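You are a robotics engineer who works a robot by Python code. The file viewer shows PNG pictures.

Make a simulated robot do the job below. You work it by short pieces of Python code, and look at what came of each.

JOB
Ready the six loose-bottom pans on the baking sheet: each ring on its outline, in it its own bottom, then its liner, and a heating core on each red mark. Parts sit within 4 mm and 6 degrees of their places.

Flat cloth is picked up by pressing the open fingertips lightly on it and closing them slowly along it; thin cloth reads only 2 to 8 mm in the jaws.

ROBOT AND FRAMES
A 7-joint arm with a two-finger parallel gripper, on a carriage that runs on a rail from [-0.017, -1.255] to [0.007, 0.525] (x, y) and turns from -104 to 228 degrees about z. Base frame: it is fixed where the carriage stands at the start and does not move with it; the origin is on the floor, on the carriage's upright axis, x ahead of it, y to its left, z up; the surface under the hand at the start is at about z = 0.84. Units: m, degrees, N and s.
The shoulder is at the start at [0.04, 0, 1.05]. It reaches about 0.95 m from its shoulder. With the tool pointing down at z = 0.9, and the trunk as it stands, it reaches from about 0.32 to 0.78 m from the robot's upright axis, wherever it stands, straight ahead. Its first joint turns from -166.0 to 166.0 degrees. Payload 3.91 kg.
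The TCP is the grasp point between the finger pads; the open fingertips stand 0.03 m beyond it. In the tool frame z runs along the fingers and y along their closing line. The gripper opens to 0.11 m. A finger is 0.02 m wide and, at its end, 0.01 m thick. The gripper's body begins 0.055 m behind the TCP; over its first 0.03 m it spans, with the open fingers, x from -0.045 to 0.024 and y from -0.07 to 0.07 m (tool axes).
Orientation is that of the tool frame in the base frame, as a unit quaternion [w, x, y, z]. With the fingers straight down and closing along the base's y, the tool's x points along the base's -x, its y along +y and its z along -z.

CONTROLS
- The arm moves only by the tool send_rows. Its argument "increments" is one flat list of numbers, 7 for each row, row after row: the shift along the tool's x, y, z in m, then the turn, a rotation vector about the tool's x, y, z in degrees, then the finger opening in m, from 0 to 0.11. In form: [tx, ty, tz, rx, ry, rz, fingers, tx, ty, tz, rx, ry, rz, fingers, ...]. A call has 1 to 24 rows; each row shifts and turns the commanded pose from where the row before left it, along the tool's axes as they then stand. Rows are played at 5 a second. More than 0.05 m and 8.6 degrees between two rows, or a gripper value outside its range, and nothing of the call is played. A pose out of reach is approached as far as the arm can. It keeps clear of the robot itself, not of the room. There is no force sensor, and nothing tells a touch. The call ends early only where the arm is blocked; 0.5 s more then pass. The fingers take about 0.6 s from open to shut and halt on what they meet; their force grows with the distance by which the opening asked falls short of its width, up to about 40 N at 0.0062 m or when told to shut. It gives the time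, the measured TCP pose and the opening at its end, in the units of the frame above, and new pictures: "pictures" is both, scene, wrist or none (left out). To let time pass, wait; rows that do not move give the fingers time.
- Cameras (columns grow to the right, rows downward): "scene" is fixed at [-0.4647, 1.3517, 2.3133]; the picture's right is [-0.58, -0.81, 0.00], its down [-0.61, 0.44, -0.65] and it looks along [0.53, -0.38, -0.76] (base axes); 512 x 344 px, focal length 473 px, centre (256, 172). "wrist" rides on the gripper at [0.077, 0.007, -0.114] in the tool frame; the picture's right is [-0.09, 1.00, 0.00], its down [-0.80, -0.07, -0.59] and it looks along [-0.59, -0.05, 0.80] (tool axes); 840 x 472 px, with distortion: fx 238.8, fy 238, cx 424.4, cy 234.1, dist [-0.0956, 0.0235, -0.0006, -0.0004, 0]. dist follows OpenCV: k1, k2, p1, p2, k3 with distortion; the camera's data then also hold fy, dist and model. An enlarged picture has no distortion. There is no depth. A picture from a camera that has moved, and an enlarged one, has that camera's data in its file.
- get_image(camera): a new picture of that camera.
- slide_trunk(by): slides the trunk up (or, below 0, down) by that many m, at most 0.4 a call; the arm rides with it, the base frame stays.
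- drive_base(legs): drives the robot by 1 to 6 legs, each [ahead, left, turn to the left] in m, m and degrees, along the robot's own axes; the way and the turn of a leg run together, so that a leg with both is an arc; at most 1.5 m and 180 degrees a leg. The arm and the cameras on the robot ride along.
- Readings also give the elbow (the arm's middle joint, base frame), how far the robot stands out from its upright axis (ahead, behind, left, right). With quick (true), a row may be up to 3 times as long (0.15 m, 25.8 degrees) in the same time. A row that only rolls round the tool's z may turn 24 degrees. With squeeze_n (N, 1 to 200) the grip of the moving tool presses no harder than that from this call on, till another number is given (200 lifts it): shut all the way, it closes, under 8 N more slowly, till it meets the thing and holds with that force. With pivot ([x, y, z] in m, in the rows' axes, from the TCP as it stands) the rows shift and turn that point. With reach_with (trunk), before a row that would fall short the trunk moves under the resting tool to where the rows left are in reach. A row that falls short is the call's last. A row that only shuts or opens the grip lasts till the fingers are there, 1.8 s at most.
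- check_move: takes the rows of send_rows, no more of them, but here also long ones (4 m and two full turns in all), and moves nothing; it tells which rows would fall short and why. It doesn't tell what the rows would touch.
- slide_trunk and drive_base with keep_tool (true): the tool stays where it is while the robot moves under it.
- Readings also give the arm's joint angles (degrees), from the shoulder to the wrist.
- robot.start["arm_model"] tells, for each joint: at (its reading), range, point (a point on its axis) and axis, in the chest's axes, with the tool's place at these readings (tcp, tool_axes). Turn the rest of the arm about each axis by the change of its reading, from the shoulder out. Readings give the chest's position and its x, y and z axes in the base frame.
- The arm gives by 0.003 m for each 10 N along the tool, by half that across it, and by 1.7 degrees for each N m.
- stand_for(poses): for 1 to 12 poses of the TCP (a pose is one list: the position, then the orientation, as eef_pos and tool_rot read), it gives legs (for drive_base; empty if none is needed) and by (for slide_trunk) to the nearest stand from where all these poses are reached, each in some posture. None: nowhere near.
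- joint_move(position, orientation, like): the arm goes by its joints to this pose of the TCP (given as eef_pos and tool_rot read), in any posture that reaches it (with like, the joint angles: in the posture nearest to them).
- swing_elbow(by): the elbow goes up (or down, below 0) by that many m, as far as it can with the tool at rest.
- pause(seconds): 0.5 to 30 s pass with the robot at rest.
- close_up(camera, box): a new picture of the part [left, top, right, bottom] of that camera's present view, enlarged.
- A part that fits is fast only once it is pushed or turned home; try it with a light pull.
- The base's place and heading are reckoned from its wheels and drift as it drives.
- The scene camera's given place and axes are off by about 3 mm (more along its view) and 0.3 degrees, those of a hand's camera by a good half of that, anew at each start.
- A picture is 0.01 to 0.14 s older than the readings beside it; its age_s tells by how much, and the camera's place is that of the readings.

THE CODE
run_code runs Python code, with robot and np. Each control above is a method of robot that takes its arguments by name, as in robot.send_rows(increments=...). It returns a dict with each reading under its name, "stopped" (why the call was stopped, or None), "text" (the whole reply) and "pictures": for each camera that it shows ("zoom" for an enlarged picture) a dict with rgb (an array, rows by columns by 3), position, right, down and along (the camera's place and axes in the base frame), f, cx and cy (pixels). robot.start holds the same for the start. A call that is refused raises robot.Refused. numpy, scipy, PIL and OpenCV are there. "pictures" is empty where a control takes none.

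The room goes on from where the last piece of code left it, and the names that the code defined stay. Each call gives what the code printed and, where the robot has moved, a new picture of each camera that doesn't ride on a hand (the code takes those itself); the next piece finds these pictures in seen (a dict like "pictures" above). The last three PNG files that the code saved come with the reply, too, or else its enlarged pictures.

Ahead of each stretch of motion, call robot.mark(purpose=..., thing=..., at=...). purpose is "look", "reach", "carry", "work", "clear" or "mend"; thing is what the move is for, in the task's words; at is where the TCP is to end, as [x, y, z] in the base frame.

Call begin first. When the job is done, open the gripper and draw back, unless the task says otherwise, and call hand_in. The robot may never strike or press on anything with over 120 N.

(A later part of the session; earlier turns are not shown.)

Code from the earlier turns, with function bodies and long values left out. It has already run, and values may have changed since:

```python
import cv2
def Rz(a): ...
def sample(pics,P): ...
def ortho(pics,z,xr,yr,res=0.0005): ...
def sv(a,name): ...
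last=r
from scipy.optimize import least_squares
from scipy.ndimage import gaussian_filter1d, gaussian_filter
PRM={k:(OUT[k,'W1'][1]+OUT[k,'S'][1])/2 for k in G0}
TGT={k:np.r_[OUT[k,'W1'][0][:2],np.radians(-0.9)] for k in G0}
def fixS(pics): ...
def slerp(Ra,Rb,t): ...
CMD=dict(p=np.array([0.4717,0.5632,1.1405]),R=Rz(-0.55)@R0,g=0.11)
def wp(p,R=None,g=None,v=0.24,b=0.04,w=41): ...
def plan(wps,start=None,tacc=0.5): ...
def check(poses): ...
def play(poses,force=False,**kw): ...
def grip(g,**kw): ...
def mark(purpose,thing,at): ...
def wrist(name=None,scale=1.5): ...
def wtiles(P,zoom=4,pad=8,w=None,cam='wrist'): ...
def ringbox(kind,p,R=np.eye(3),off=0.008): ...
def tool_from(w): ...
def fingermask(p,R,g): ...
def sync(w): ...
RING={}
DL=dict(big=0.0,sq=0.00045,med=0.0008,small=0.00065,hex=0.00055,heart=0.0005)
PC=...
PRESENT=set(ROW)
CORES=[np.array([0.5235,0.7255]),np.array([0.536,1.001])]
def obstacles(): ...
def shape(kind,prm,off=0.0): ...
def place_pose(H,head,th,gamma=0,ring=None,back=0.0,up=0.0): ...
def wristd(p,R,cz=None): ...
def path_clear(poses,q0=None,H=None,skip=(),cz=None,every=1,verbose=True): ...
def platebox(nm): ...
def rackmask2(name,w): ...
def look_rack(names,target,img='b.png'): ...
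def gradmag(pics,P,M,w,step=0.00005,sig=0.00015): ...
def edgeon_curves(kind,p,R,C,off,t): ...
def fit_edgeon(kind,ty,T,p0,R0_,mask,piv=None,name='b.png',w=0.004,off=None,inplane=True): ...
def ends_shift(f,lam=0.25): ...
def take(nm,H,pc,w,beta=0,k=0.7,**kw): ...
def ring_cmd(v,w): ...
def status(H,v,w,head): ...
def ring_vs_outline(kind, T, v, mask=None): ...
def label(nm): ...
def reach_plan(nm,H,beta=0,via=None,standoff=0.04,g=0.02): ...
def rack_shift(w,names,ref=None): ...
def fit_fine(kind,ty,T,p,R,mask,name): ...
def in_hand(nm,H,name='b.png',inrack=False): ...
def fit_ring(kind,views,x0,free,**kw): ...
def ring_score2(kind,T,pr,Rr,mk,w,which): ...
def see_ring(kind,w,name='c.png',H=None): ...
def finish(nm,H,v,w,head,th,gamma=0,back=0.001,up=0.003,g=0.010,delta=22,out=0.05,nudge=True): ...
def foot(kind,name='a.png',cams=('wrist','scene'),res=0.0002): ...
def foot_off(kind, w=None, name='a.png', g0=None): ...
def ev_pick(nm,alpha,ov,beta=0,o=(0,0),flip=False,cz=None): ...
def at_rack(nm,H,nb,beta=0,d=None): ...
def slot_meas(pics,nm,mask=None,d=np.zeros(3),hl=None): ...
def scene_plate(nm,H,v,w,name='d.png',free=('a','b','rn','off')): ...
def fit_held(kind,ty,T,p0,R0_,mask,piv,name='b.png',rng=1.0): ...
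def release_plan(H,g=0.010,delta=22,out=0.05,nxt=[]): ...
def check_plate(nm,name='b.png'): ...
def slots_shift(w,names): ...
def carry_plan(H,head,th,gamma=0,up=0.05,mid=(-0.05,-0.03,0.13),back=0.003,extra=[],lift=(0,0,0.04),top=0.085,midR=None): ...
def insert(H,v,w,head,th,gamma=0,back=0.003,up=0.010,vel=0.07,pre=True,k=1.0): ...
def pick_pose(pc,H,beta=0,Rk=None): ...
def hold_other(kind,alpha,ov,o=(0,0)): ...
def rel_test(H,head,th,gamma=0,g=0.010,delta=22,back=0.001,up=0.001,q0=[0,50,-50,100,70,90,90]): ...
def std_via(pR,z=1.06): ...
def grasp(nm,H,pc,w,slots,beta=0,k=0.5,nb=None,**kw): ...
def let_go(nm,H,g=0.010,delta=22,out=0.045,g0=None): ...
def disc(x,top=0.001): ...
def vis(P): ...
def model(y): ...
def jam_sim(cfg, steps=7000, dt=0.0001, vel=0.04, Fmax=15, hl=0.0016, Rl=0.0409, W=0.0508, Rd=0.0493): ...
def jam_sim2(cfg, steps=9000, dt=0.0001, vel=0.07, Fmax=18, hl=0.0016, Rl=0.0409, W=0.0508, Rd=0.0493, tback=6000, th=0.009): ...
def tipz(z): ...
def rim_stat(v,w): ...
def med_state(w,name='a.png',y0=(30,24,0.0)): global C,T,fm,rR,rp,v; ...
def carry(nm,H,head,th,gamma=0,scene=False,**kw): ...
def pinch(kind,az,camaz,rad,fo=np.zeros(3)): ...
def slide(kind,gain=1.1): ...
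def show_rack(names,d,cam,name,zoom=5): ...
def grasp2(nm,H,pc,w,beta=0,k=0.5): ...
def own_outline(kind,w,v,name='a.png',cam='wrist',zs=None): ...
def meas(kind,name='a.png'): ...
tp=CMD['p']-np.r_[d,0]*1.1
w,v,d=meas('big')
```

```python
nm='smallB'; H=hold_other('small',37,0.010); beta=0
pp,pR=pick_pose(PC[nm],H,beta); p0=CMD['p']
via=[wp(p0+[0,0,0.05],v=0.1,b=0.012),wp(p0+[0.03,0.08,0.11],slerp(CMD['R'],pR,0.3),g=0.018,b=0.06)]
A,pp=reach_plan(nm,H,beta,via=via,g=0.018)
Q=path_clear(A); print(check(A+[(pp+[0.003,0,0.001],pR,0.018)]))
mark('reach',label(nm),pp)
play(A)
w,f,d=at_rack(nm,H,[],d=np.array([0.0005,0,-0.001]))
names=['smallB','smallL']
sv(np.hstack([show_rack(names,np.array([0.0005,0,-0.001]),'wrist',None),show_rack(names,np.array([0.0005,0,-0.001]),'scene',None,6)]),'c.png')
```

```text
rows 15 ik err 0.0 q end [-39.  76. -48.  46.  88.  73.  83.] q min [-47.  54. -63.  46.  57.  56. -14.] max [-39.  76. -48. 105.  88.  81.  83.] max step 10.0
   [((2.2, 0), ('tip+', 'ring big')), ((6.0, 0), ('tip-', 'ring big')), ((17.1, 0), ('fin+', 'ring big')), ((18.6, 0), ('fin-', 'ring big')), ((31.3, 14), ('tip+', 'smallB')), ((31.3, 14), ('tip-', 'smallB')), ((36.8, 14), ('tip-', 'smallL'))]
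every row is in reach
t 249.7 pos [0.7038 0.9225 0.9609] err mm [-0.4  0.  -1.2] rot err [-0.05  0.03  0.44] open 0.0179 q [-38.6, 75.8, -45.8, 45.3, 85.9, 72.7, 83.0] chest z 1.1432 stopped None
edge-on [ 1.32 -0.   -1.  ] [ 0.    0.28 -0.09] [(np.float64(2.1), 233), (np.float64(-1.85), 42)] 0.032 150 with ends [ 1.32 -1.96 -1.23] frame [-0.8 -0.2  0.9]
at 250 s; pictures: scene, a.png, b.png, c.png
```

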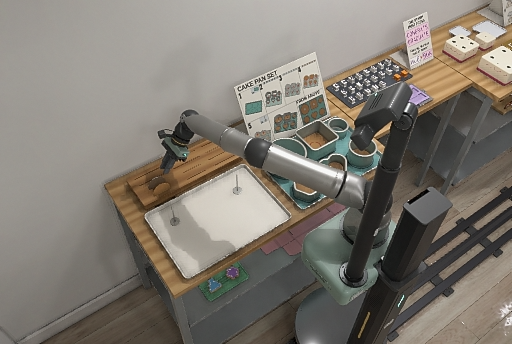

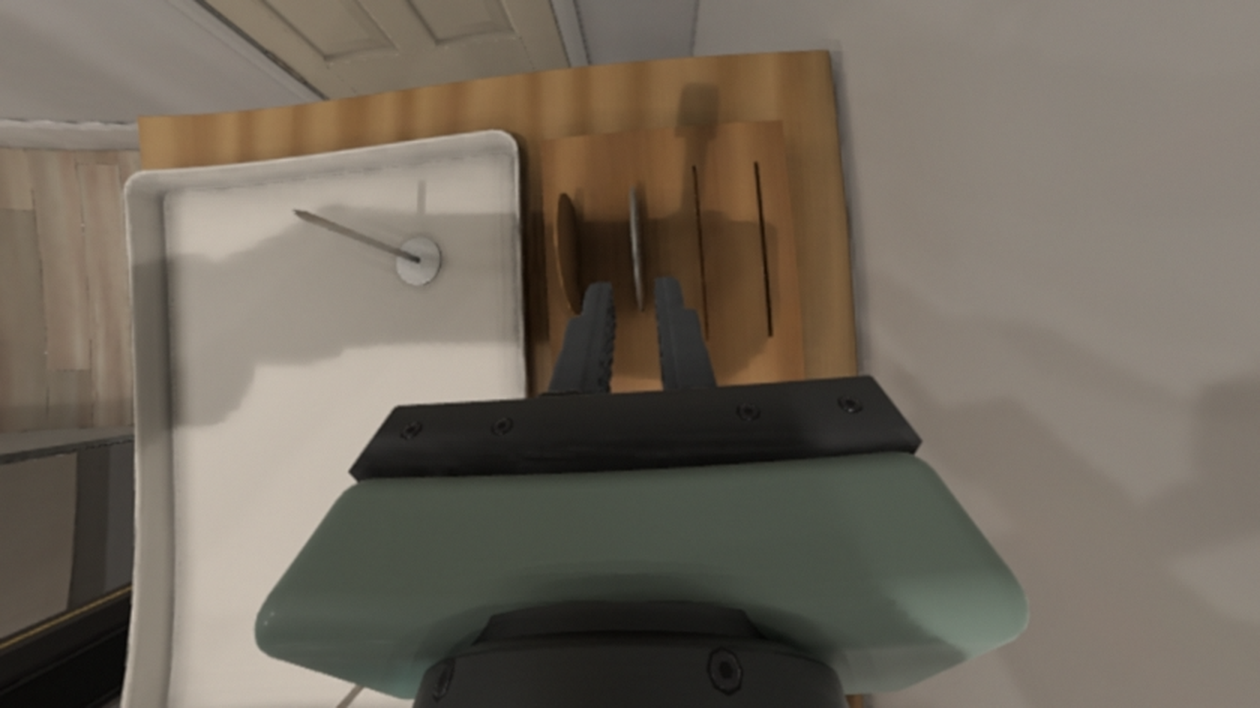

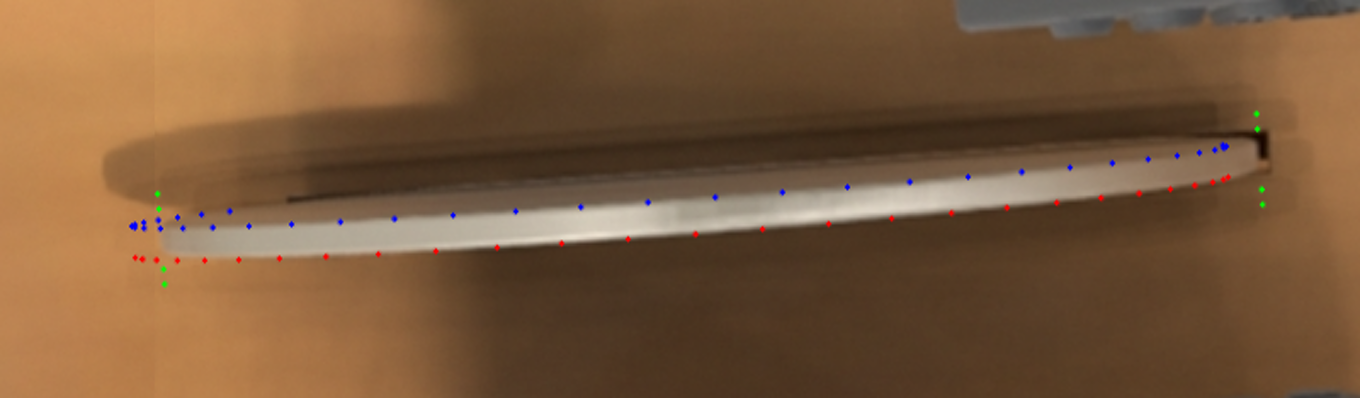

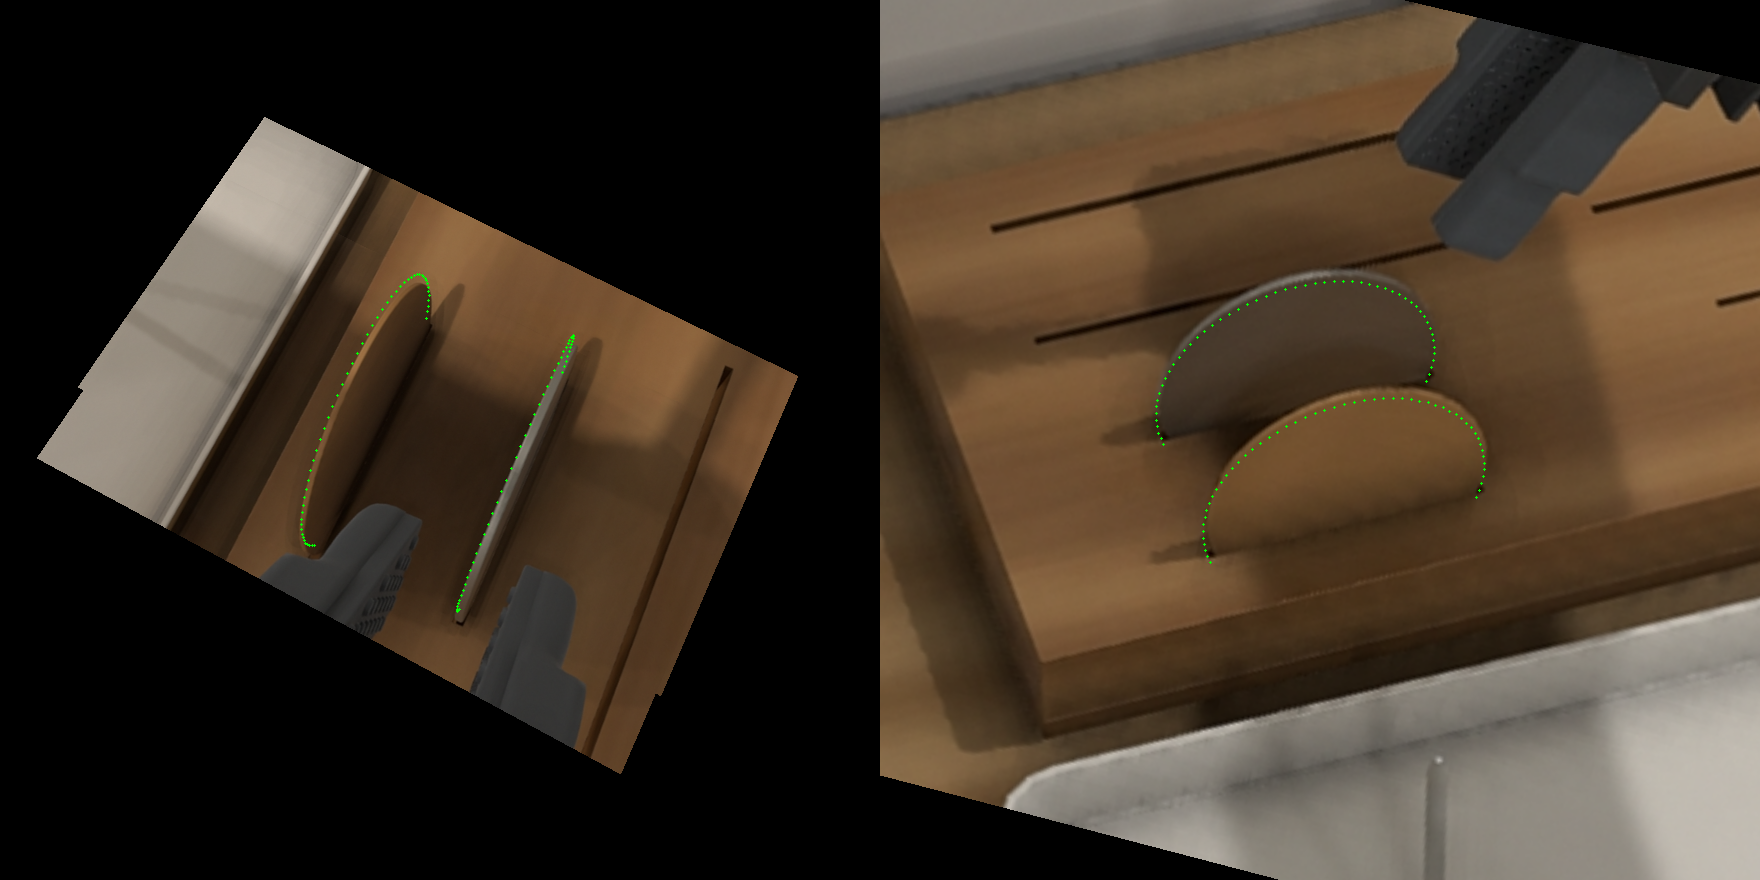

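```python
H1,w=grasp2(nm,H,PC[nm]+[0.0013,-0.0018,-0.0008],w,0,0.5)
PRESENT.discard(nm)
head,th=55,44.5
tp,tR=place_pose(H1,head,th)
kw=dict(up=0.058,back=0.002,lift=(0,0,0.04),mid=(-0.04,-0.07,0.13),top=0.06,extra=[wp([0.56,0.55,1.08],slerp(CMD['R'],tR,0.5),b=0.08)])
C_=carry_plan(H1,head,th,0,**kw)
Q=path_clear(C_,H=H1); print(check(C_))
```

```text
t 250.9 pos [0.7051 0.9458 0.9305] err mm [0.  1.2 0.7] rot err [ 0.02 -0.1   0.56] open 0.0179 q [-37.9, 80.2, -44.4, 39.5, 85.9, 69.9, 85.6] chest z 1.1432 stopped None
t 251.5 pos [0.7047 0.9461 0.9305] err mm [-0.4  1.5  0.7] rot err [ 0.02 -0.1   0.05] open 0.0009 q [-38.2, 79.9, -44.4, 40.2, 86.0, 69.6, 85.6] chest z 1.1431 stopped None
frame [ 2.1 -1.1 -0.6]
in tool [-1.4  2.2  0.3]
rows 26 ik err 0.0 q end [ 24.  66. -48.  78.  81.  95. -54.] q min [-45.  40. -59.  39.  76.  70. -54.] max [ 24.  79. -45. 110.  86.  97.  87.] max step 10.0
   [((2.1, 0), ('plate', 'rack')), ((13.2, 25), ('plate', 'ring small')), ((28.8, 24), ('plate', 'ring sq')), ((30.5, 4), ('plate', 'smallL')), ((31.1, 0), ('tip-', 'smallL')), ((34.9, 0), ('tip+', 'rack')), ((34.9, 0), ('tip-', 'rack'))]
every row is in reach
at 252 s; pictures: scene
```

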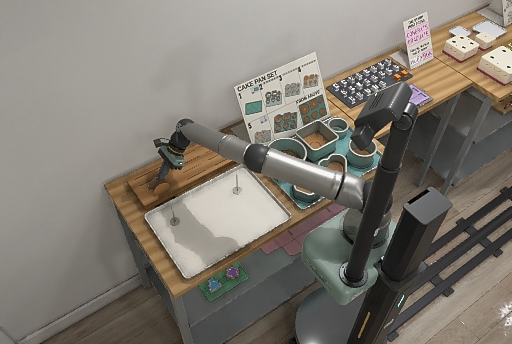

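```python
def carry_plan(H,head,th,gamma=0,up=0.05,mid=(-0.05,-0.03,0.13),back=0.003,extra=[],lift=(0,0,0.04),top=0.085,midR=None,v0=0.06,v1=0.12):
    pp=CMD['p']; tp,tR=place_pose(H,head,th,gamma,back=back,up=up)
    return plan([wp(pp+lift,v=v0,b=0.010),wp(pp+mid,midR,b=0.05)]+extra+[wp(tp+[0,0,top],tR,b=0.04),wp(tp,v=v1)])
kw=dict(up=0.058,back=0.002,lift=(0,0,0.04),mid=(-0.025,-0.07,0.10),top=0.065,extra=[wp([0.58,0.55,1.06],slerp(CMD['R'],tR,0.5),b=0.08)],v0=0.08,v1=0.15)
C_=carry_plan(H1,head,th,0,**kw)
Q=path_clear(C_,H=H1); print(check(C_))
```

```text
rows 24 ik err 0.0 q end [ 24.  66. -49.  78.  82.  96. -54.] q min [-43.  44. -58.  40.  78.  70. -54.] max [ 24.  79. -45. 107.  86.  98.  87.] max step 11.0
   [((2.0, 0), ('plate', 'rack')), ((13.2, 23), ('plate', 'ring small')), ((28.8, 22), ('plate', 'ring sq')), ((31.1, 0), ('tip-', 'smallL')), ((33.4, 3), ('plate', 'smallL')), ((36.0, 0), ('tip+', 'rack')), ((36.0, 0), ('tip-', 'rack'))]
every row is in reach
at 252 s; pictures: scene
```

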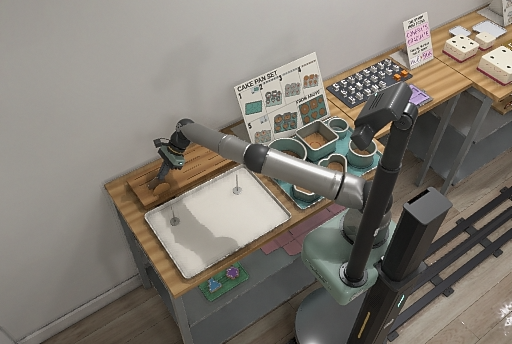

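```python
w,v,HH,q=carry(nm,H1,head,th,0,scene=True,**kw)
```

```text
rows 24 ik err 0.0 q end [ 24.  66. -49.  78.  82.  96. -54.] q min [-43.  44. -58.  40.  78.  70. -54.] max [ 24.  79. -45. 107.  86.  98.  87.] max step 11.0
   [((2.0, 0), ('plate', 'rack')), ((13.2, 23), ('plate', 'ring small')), ((28.8, 22), ('plate', 'ring sq')), ((31.1, 0), ('tip-', 'smallL')), ((33.4, 3), ('plate', 'smallL')), ((36.0, 0), ('tip+', 'rack')), ((36.0, 0), ('tip-', 'rack'))]
t 256.8 pos [0.5162 0.157  0.9653] err mm [ 0.9  1.  -4. ] rot err [ 0.06 -0.23 -0.05] open 0.0009 q [23.2, 67.2, -50.5, 78.2, 83.7, 96.6, -54.1] chest z 1.1424 stopped None
in hand: tilt [ 0.21 -0.   -0.14] shift [ 0.7  -0.02  0.17] [(0.75, 122), None] 0.06 114
ring [ 0.3  2.2 -0.4] 0.0 0.108 317 frame [-1.2 -0.9  2.9] [(5202, [0.3, 2.2, -0.5]), (5226, [0.3, 2.2, -0.4]), (5202, [0.3, 2.2, -0.5]), (5189, [0.3, 2.2, -0.5])]
scene: ring shift [0.  3.1 0. ] 0.11 151 plate tool x 0.1 z 1.6 spin -0.84 size -0.50 0.08 113
at 257 s; pictures: scene, b.png, c.png, a.png
```

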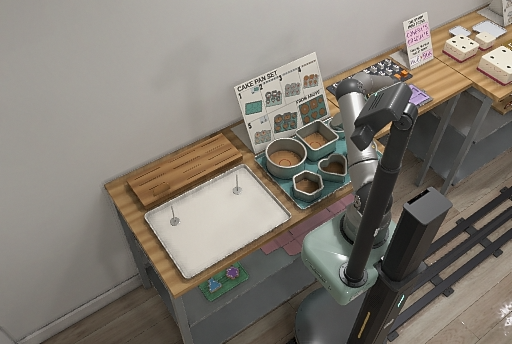

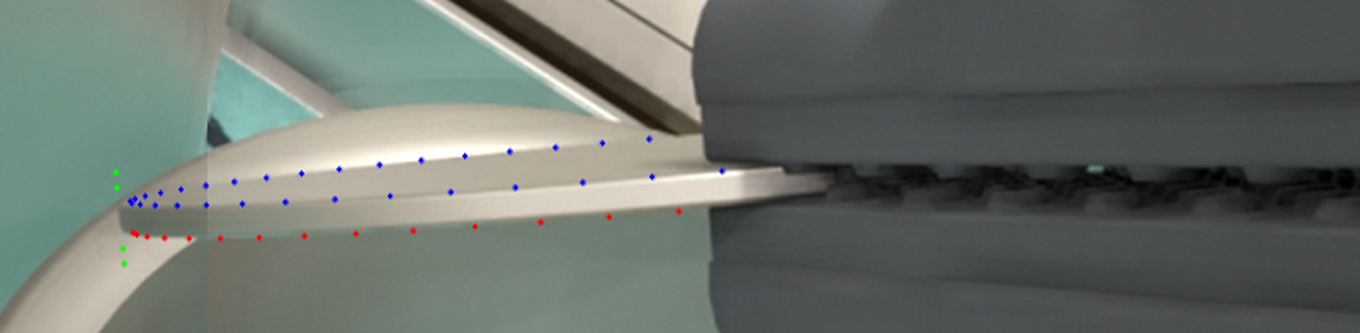

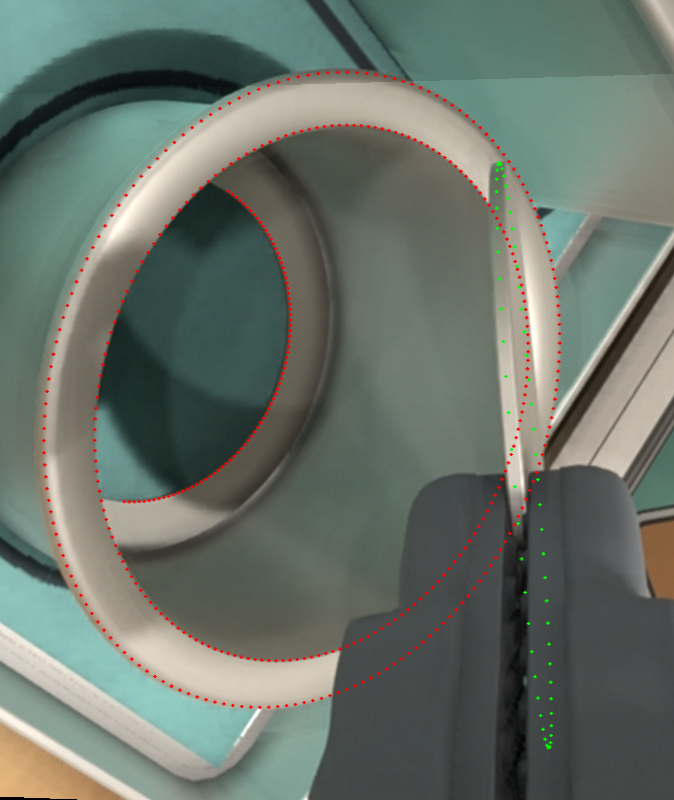

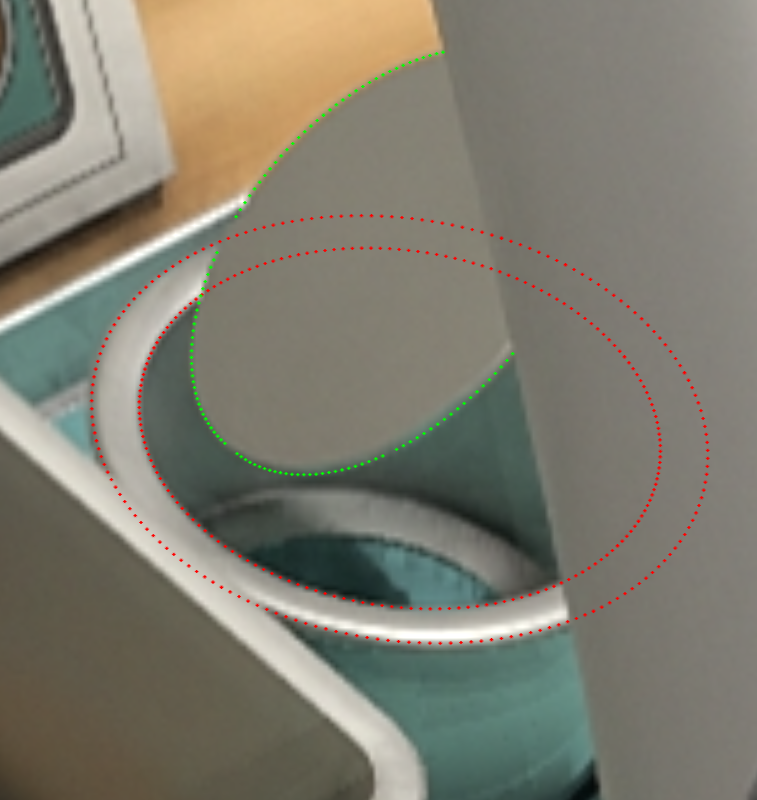

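```python
HH['p']=HH['p']+[0,0,0.0007]; HH['ov']-=0.0007
w,v=insert(HH,v,w,head,th,0,back=0.0025,up=0.007,vel=0.07,k=0.8)
```

```text
move [ -1.1  -0.3 -49.4]
t 258.3 pos [0.5132 0.1588 0.9194] err mm [-1.   3.1 -0.5] rot err [ 0.32 -0.35  0.04] open 0.0009 q [24.1, 71.7, -48.6, 77.4, 86.1, 94.7, -56.7] chest z 1.1439 stopped None
ring [-1.1  1.7 -0.1] 0.0 0.075 262 frame [-0.1 -2.3  0.8] [(4031, [-1.1, 1.7, -0.1]), (4030, [-1.1, 1.7, -0.1]), (4030, [-1.1, 1.7, -0.1]), (4028, [-1.2, 1.6, -0.1])]
ring in command frame [-1.2 -0.6  0.7]
low edge: height 9.4, on lip by 3.2 | wall gap -0.2 | lateral 0.6 | finger-rim 8.9 | tilt 44.1
at 258 s; pictures: scene, c.png
```

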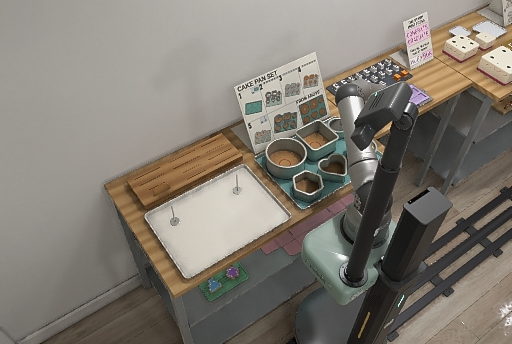

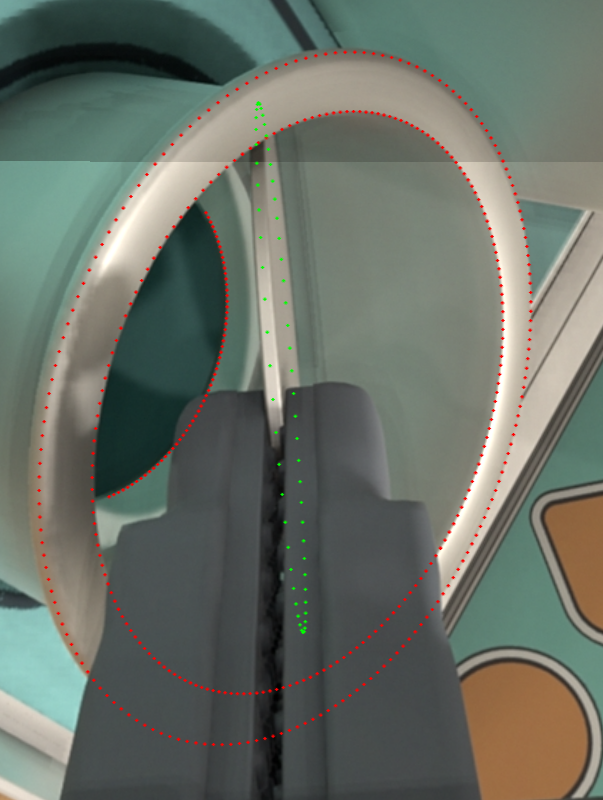

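```python
w,v=insert(HH,v,w,head,th,0,back=0.0005,up=0.0012,vel=0.03,pre=False,k=1.0)
```

```text
move [ 0.8 -0.1 -6.3]
t 258.9 pos [0.5153 0.1583 0.9149] err mm [0.2 2.7 1.2] rot err [ 0.32 -0.35  0.04] open 0.0009 q [24.4, 72.3, -48.2, 76.7, 86.3, 94.3, -56.6] chest z 1.1439 stopped None
ring [-0.2  1.7 -0.8] 0.0 0.062 234 frame [-1.  -2.1  1. ] [(3653, [-0.2, 1.7, -0.8]), (3626, [-0.1, 1.7, -0.8]), (3654, [-0.2, 1.7, -0.8]), (3653, [-0.2, 1.7, -0.8])]
ring in command frame [-1.2 -0.4  0.2]
low edge: height 3.6, on lip by 3.5 | wall gap 0.2 | lateral -0.0 | finger-rim 5.1 | tilt 44.1
at 259 s; pictures: scene, c.png
```

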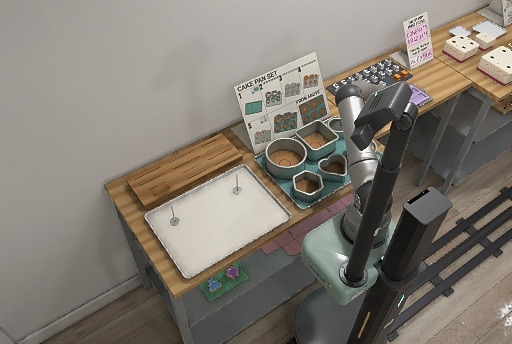

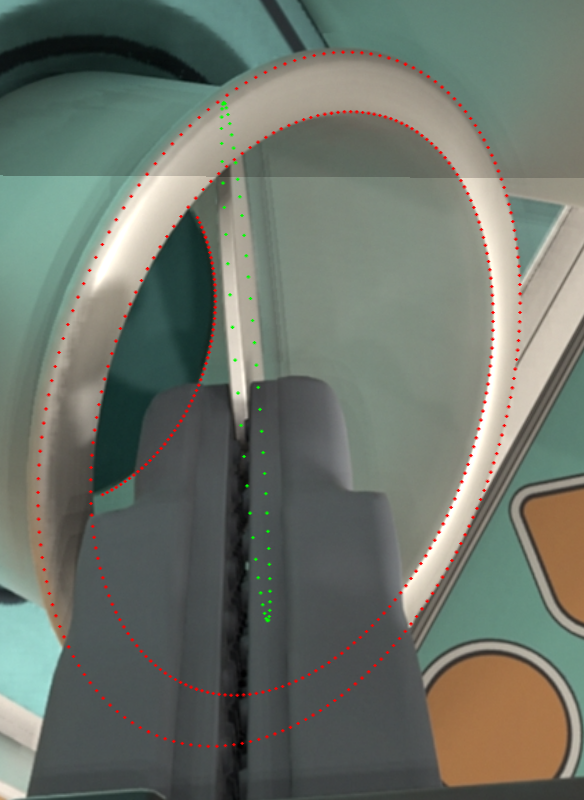

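```python
r=let_go('smallB',HH,0.0095,25,g0=0.006)
```

```text
rows 7 ik err 0.0 q end [ 11.  68. -62.  82.  76.  83. -50.] q min [ 10.  68. -62.  77.  76.  81. -56.] max [ 24.  72. -49.  83.  86.  93. -50.] max step 4.0
   [((1.5, 2), ('tip-', 'ring small')), ((8.2, 0), ('fin-', 'ring small')), ((17.4, 0), ('tip+', 'ring small')), ((22.0, 0), ('fin+', 'ring small')), ((24.6, 2), ('tip-', 'table')), ((33.9, 3), ('tip+', 'table')), ((74.0, 6), ('tip+', 'ring sq'))]
t 261.2 pos [0.513  0.1519 0.9589] err mm [ 2.   2.  -0.2] rot err [ 0.15 -0.2  -0.18] open 0.0089 q [11.1, 66.9, -61.0, 82.4, 75.5, 82.7, -49.7] chest z 1.1413 stopped None
ring [ 1.6  1.4 -1.2] 0.0 0.046 260 frame [-3.2 -1.8  0.8] [(4191, [1.6, 1.4, -1.2]), (4191, [1.6, 1.4, -1.2]), (4190, [1.6, 1.4, -1.2]), (4191, [1.6, 1.4, -1.2])]
vs outline (array([-1.2, -0. ]), 14) turn 0.0
scene ring vs TGT [ 0.5 -1.1] 0.33 19
at 261 s; pictures: scene, b.png
```

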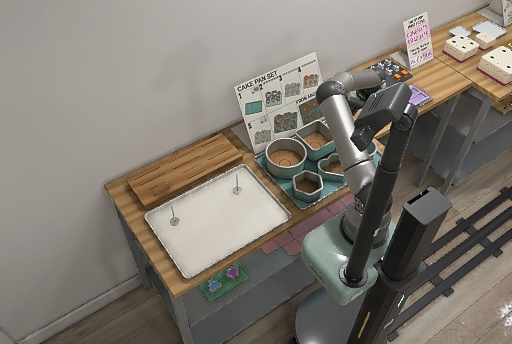

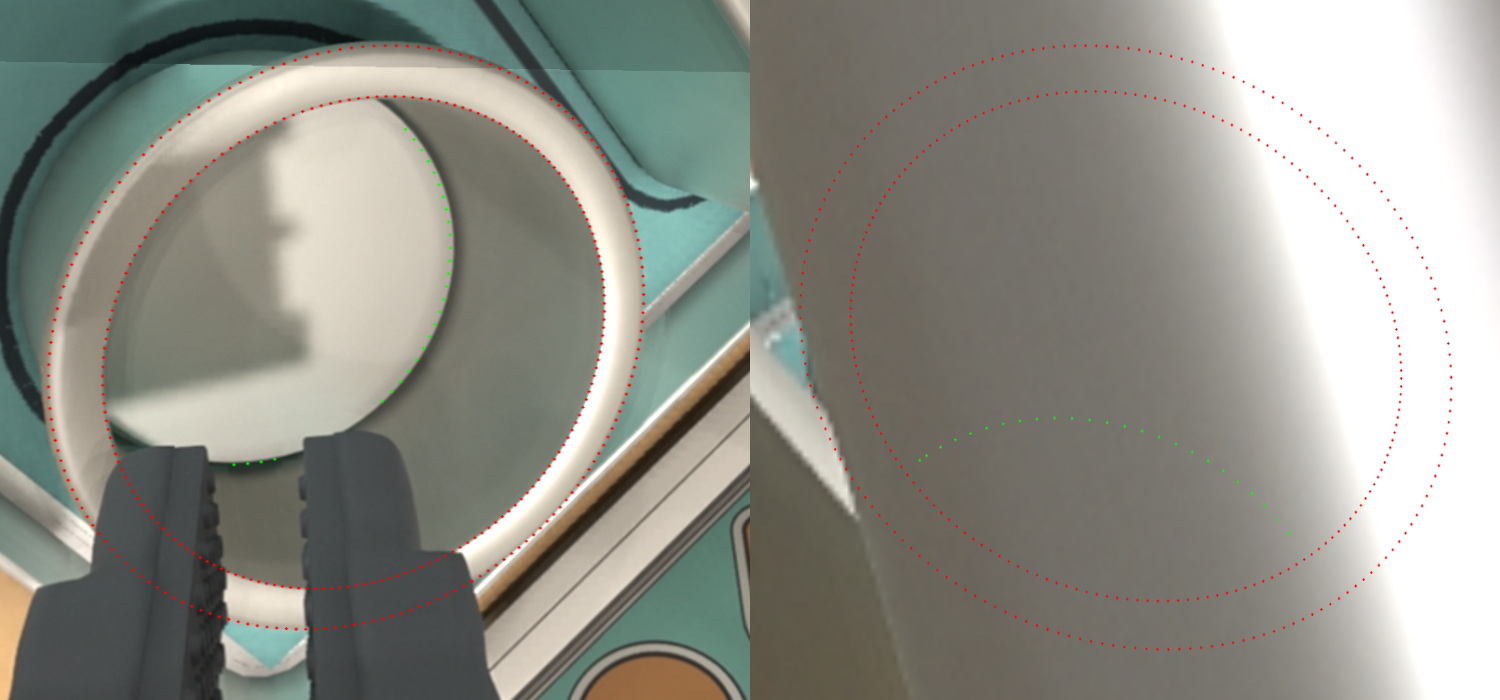

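```python
keep=RING['small'].copy(); w,v,d=meas('small',None); RING['small'][:2]=TGT['small'][:2]+d
nm='smallL'; H=hold_other('small',30,0.010); beta=0
pp,pR=pick_pose(PC[nm],H,beta); p0=CMD['p']; print(wristd(pp,pR))
via=[wp(p0+[0.0,0.03,0.075],slerp(CMD['R'],pR,0.1),g=0.018,b=0.05),wp([0.57,0.55,1.05],slerp(CMD['R'],pR,0.6),b=0.08)]
A,pp=reach_plan(nm,H,beta,via=via,g=0.018)
Q=path_clear(A); print(check(A))
```

```text
ring [ 1.6  1.4 -1.2] 0.0 0.047 261 frame [-3.2 -1.8  0.8] [(4171, [1.6, 1.4, -1.2]), (4171, [1.6, 1.4, -1.2]), (4168, [1.6, 1.4, -1.2]), (4189, [1.6, 1.4, -1.2])]
small wrist ring - outline [-0.52 -0.56] n 59 res 0.07 az 131.0 247.0
0.6969287594728574
rows 21 ik err 0.0 q end [-50.  74. -58.  57.  89.  75.  83.] q min [-56.  54. -71.  57.  69.  75. -49.] max [ 11.  74. -58. 103.  89.  87.  83.] max step 9.0
   [((31.3, 20), ('tip+', 'smallL')), ((31.3, 20), ('tip-', 'smallL')), ((38.5, 0), ('tip-', 'ring small')), ((50.2, 0), ('tip+', 'ring small')), ((60.7, 20), ('fin+', 'smallL')), ((60.7, 20), ('fin-', 'smallL')), ((64.8, 20), ('tip+', 'rack'))]
every row is in reach
at 261 s; pictures: scene, 1793_zoom.png, 1794_zoom.png, 1795_zoom.png
```

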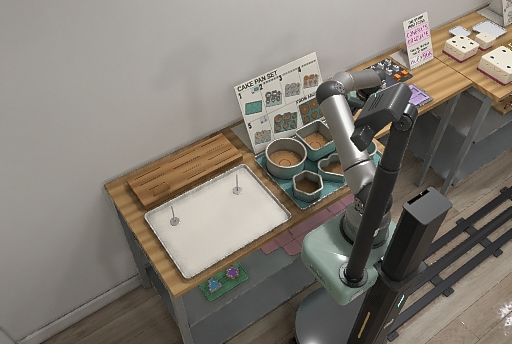

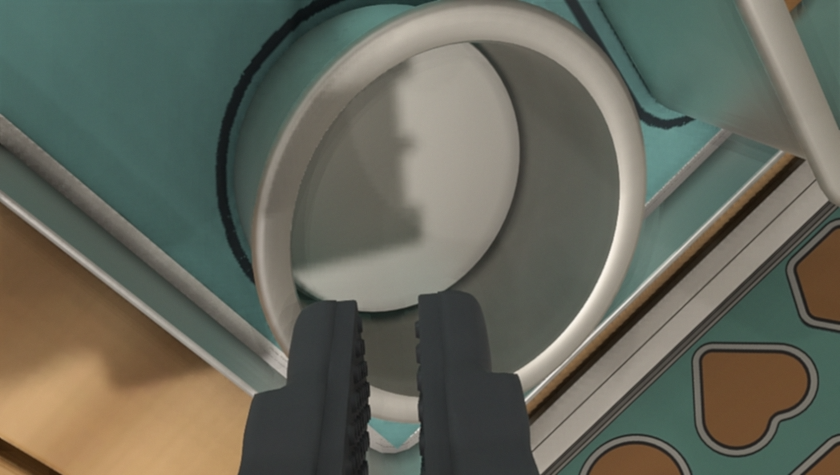

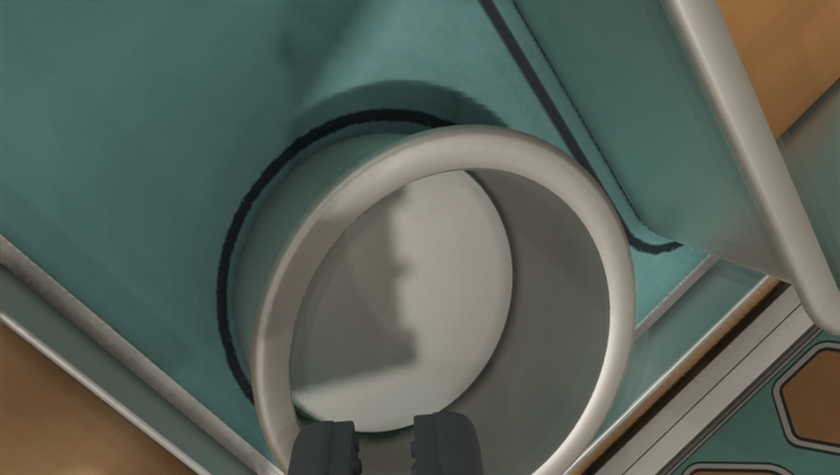

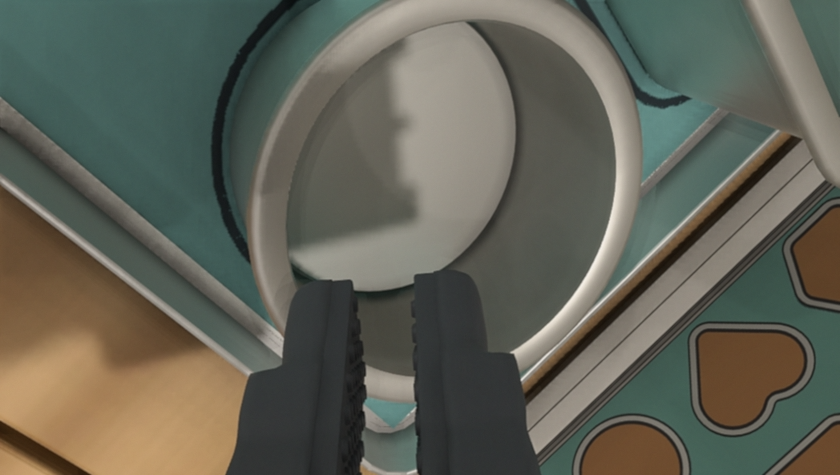

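```python
mark('reach',label(nm),pp)
play(A)
w,f,d=at_rack(nm,H,[],d=np.array([0.0008,-0.001,-0.001]))
WCORE=[w]; TCORE=[wtiles(np.array([[c[0]+a,c[1]+b,z] for a in(-0.025,0.025) for b in(-0.025,0.025) for z in(0.84,0.955)]),4,w=w) for c in CORES[1:]]
```

```text
t 265.8 pos [0.6618 0.935  0.9699] err mm [-2.2  2.6  1.2] rot err [ 0.1   0.1  -0.06] open 0.0179 q [-50.2, 74.0, -58.0, 57.4, 89.4, 75.2, 83.1] chest z 1.143 stopped None
edge-on [-0.67 -0.98 -1.  ] [ 0.   -0.15  0.06] [(np.float64(3.75), 17), (np.float64(-0.65), 14)] 0.048 167 with ends [-0.68 -3.81  2.97] frame [ 3.8 -2.4 -1.4]
at 266 s; pictures: scene, a.png, b.png
```

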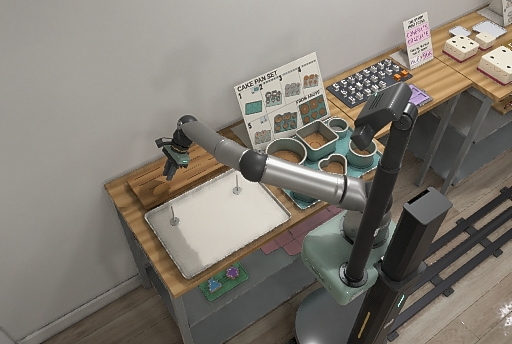

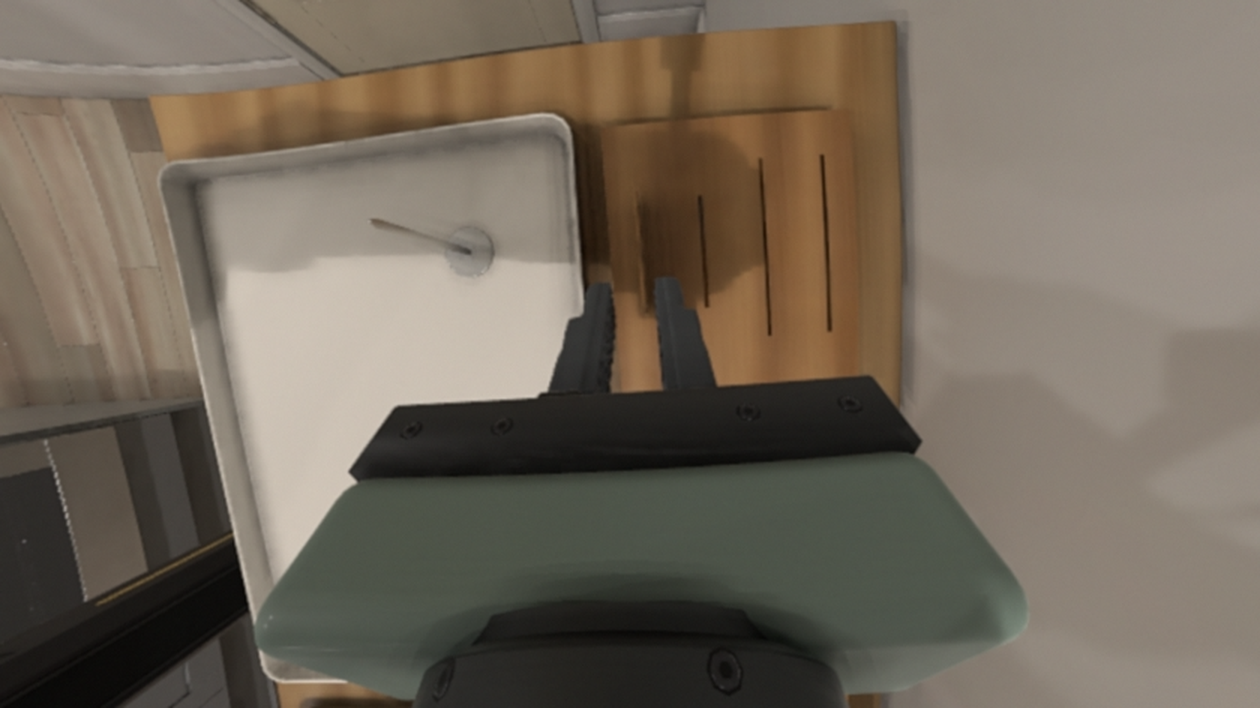

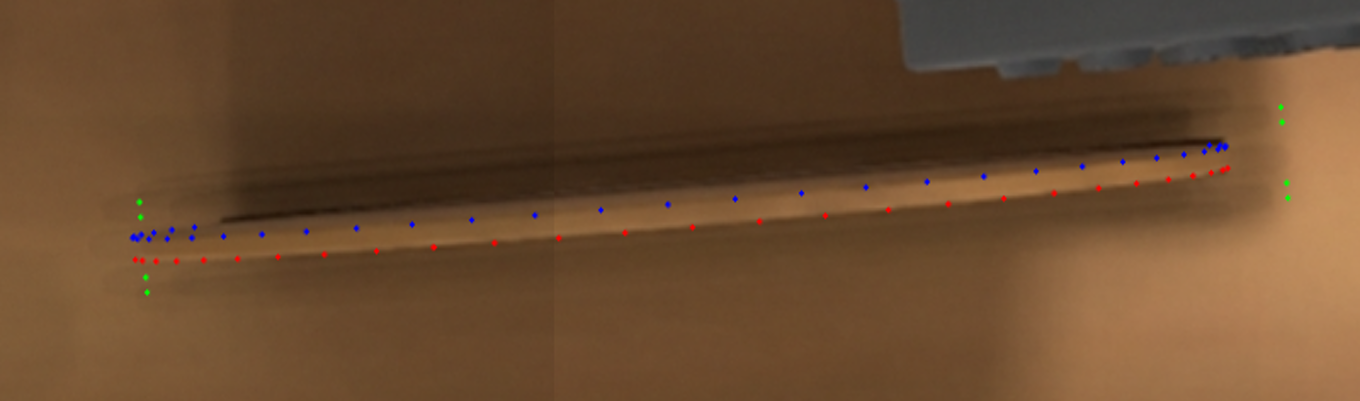

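```python
H1,w=grasp2(nm,H,PC[nm]+[-0.0005,-0.001,-0.001],w,0,0.6)
PRESENT.discard(nm)
head,th=55,44
tp,tR=place_pose(H1,head,th)
kw=dict(up=0.058,back=0.002,lift=(0,0,0.04),mid=(-0.015,-0.07,0.10),top=0.065,extra=[wp([0.575,0.55,1.06],slerp(CMD['R'],tR,0.5),b=0.08)],v0=0.08,v1=0.15)
C_=carry_plan(H1,head,th,0,**kw)
Q=path_clear(C_,H=H1); print(check(C_))
```

```text
t 267.1 pos [0.6619 0.9535 0.9331] err mm [-3.9  3.6  0.9] rot err [ 0.16  0.   -0.  ] open 0.0179 q [-49.8, 78.3, -57.5, 53.2, 91.5, 72.8, 84.6] chest z 1.1434 stopped None
t 267.6 pos [0.6634 0.9539 0.9336] err mm [-2.4  4.   1.4] rot err [ 0.18 -0.14 -0.12] open 0.0001 q [-49.8, 78.3, -57.5, 53.3, 91.6, 72.6, 84.5] chest z 1.1434 stopped None
frame [ 5.1 -2.9 -1.3]
in tool [-1.6  2.4 -0.3]
rows 24 ik err 0.0 q end [ 20.  71. -57.  78.  89. 102. -54.] q min [-53.  52. -71.  52.  85.  74. -54.] max [ 20.  78. -57. 109.  91. 104.  86.] max step 11.0
   [((1.3, 1), ('plate', 'rack')), ((13.0, 23), ('plate', 'ring small')), ((27.9, 22), ('plate', 'ring sq')), ((37.2, 0), ('tip+', 'rack')), ((37.2, 0), ('tip-', 'rack')), ((48.4, 23), ('tip-', 'ring small')), ((52.3, 0), ('tip+', 'table'))]
every row is in reach
at 268 s; pictures: scene
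```

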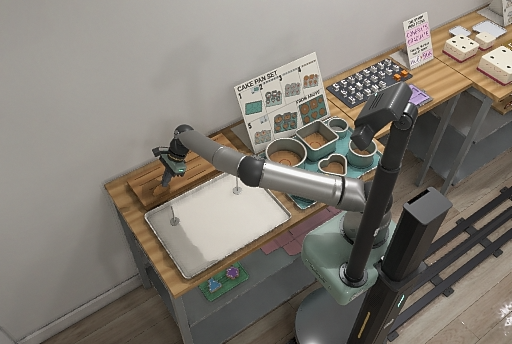

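```python
w,v,HH,q=carry(nm,H1,head,th,0,scene=True,**kw)
```

```text
rows 24 ik err 0.0 q end [ 20.  71. -57.  78.  89. 102. -54.] q min [-53.  52. -71.  52.  85.  74. -54.] max [ 20.  78. -57. 109.  91. 104.  86.] max step 11.0
   [((1.3, 1), ('plate', 'rack')), ((13.0, 23), ('plate', 'ring small')), ((27.9, 22), ('plate', 'ring sq')), ((37.2, 0), ('tip+', 'rack')), ((37.2, 0), ('tip-', 'rack')), ((48.4, 23), ('tip-', 'ring small')), ((52.3, 0), ('tip+', 'table'))]
t 272.8 pos [0.5133 0.162  0.9641] err mm [-2.3  4.9 -4.2] rot err [ 0.08  0.04 -0.03] open 0.0001 q [23.0, 66.8, -49.9, 79.3, 83.6, 96.4, -54.8] chest z 1.1433 stopped None
in hand: tilt [ 1.7   0.   -0.96] shift [-1.01 -0.82 -0.24] [(-1.1, 134), None] 0.059 105
ring [ 0.9  1.1 -1.2] 0.0 0.075 244 frame [ 0.3 -4.2  4.5] [(3744, [0.9, 1.1, -1.2]), (3743, [0.9, 1.1, -1.3]), (3744, [0.9, 1.1, -1.3]), (3758, [0.9, 1.1, -1.2])]
scene: ring shift [0.  3.2 0. ] 0.08 139 plate tool x -0.1 z 1.1 spin 0.33 size -0.39 0.11 119
at 273 s; pictures: scene, b.png, c.png, a.png
```

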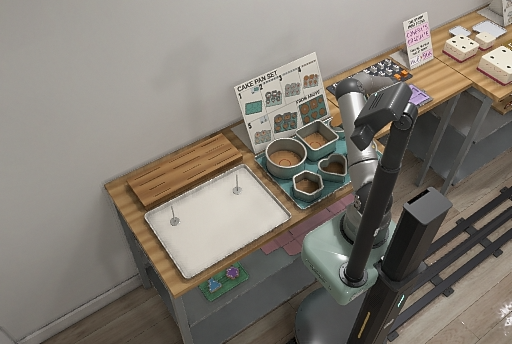

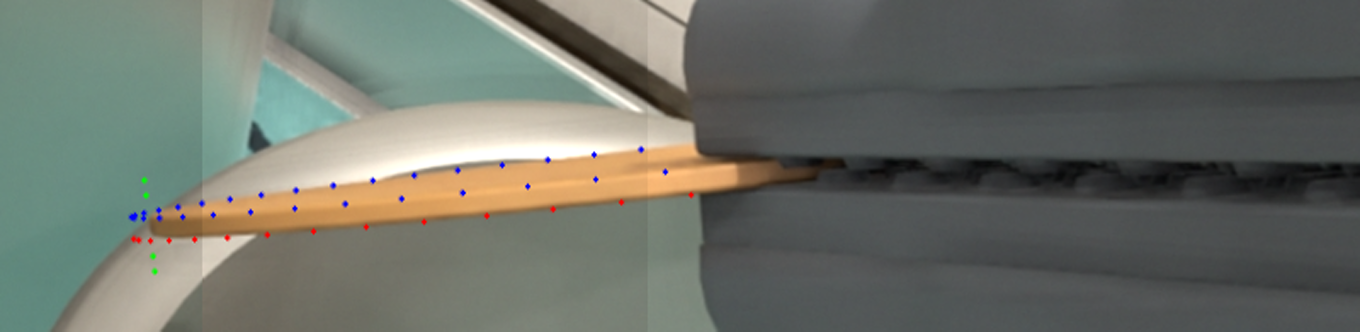

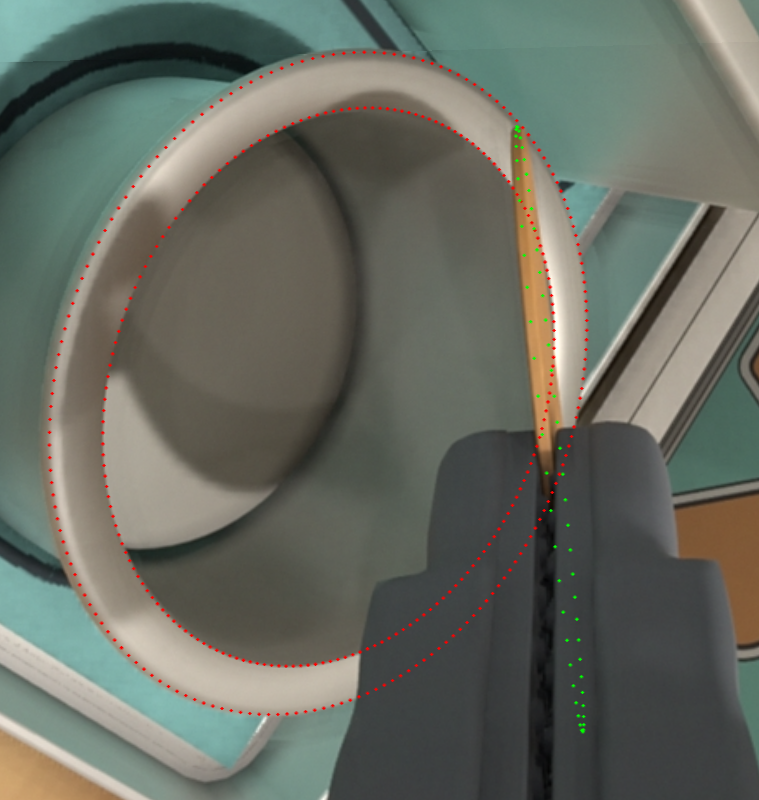

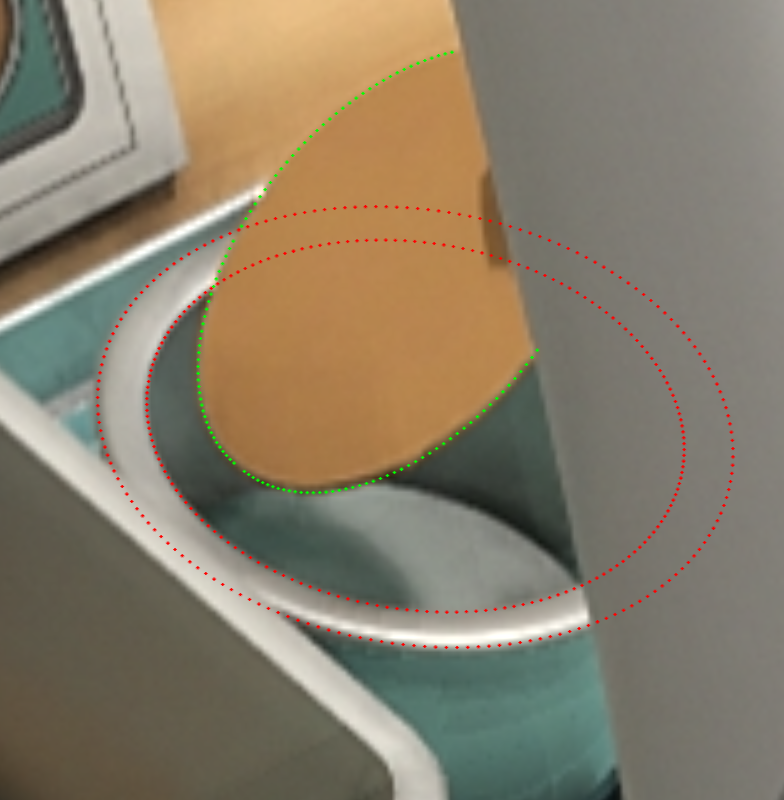

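```python
th=45
w,v=insert(HH,v,w,head,th,0,back=0.0025,up=0.005,vel=0.07,k=0.55)
```

```text
move [ -0.5  -0.9 -51.3]
t 274.2 pos [0.5144 0.1597 0.9143] err mm [-0.8  3.5 -2.7] rot err [0.27 0.01 0.06] open 0.0001 q [24.7, 71.9, -47.8, 77.0, 86.1, 94.9, -55.8] chest z 1.1431 stopped None
ring [-0.   1.7 -0.4] 0.0 0.057 222 frame [-0.3 -3.7  2. ] [(3286, [0.1, 1.8, -0.4]), (3285, [0.1, 1.8, -0.4]), (3283, [0.1, 1.8, -0.4]), (3299, [-0.0, 1.7, -0.4])]
ring in command frame [-0.3 -1.9  1.7]
low edge: height 6.3, on lip by 2.1 | wall gap 0.5 | lateral -0.1 | finger-rim 6.9 | tilt 44.8
at 274 s; pictures: scene, c.png
```

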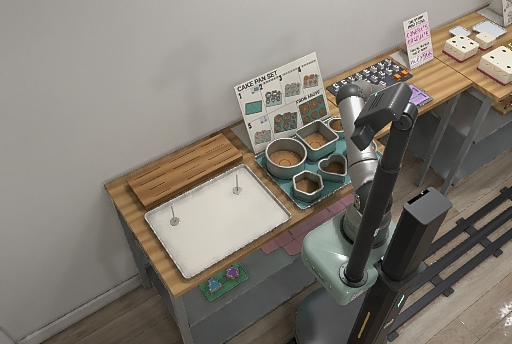

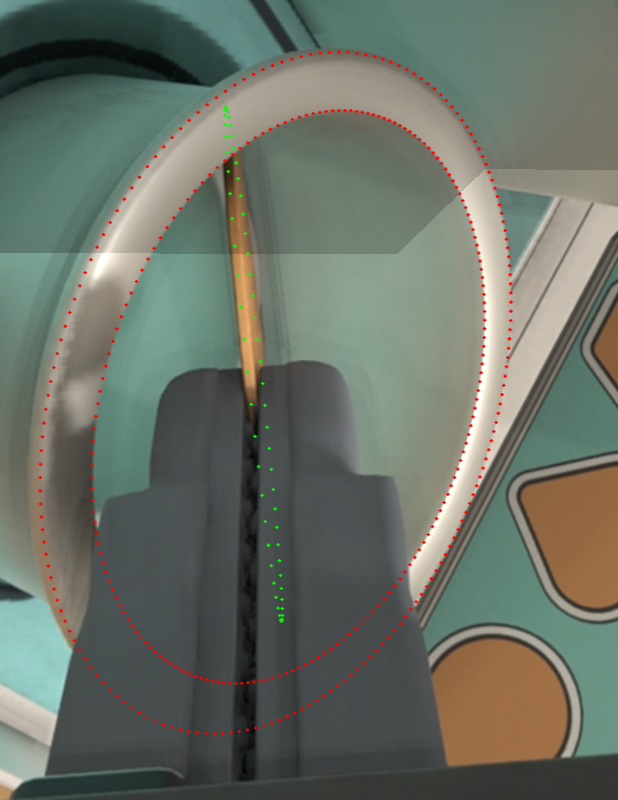

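```python
r=let_go('smallL',HH,0.009,25,g0=0.005)
w,v,d=meas('small',None); RING['small'][:2]=TGT['small'][:2]+d
```

```text
rows 7 ik err 0.0 q end [ 12.  67. -61.  81.  76.  84. -49.] q min [ 11.  67. -61.  77.  76.  82. -55.] max [ 24.  72. -49.  82.  86.  94. -49.] max step 4.0
   [((3.1, 2), ('tip-', 'ring small')), ((11.2, 0), ('fin-', 'ring small')), ((19.2, 0), ('tip+', 'ring small')), ((24.8, 0), ('fin+', 'ring small')), ((28.0, 2), ('tip-', 'table')), ((37.5, 3), ('tip+', 'table')), ((75.5, 6), ('tip+', 'ring sq'))]
t 276.4 pos [0.5092 0.1503 0.9615] err mm [-1.6  1.2 -0.6] rot err [ 0.24 -0.34  0.02] open 0.0085 q [11.6, 67.8, -62.0, 82.0, 76.7, 84.7, -49.4] chest z 1.1432 stopped None
ring [-0.5  1.5 -2. ] 0.0 0.066 258 frame [ 1.6 -0.5  2.4] [(4143, [-0.5, 1.5, -2.0]), (4143, [-0.5, 1.5, -2.0]), (4143, [-0.5, 1.5, -2.0]), (4143, [-0.5, 1.5, -2.0])]
vs outline None turn 0.0
scene ring vs TGT [ 0.8 -1.9] 0.55 23
ring [-0.5  1.5 -2. ] 0.0 0.064 257 frame [ 1.6 -0.5  2.4] [(4124, [-0.5, 1.5, -2.0]), (4124, [-0.5, 1.5, -2.0]), (4124, [-0.5, 1.5, -2.0]), (4124, [-0.5, 1.5, -2.0])]
small wrist ring - outline [-0.46 -0.22] n 60 res 0.07 az 131.0 249.0
at 276 s; pictures: scene, b.png
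```

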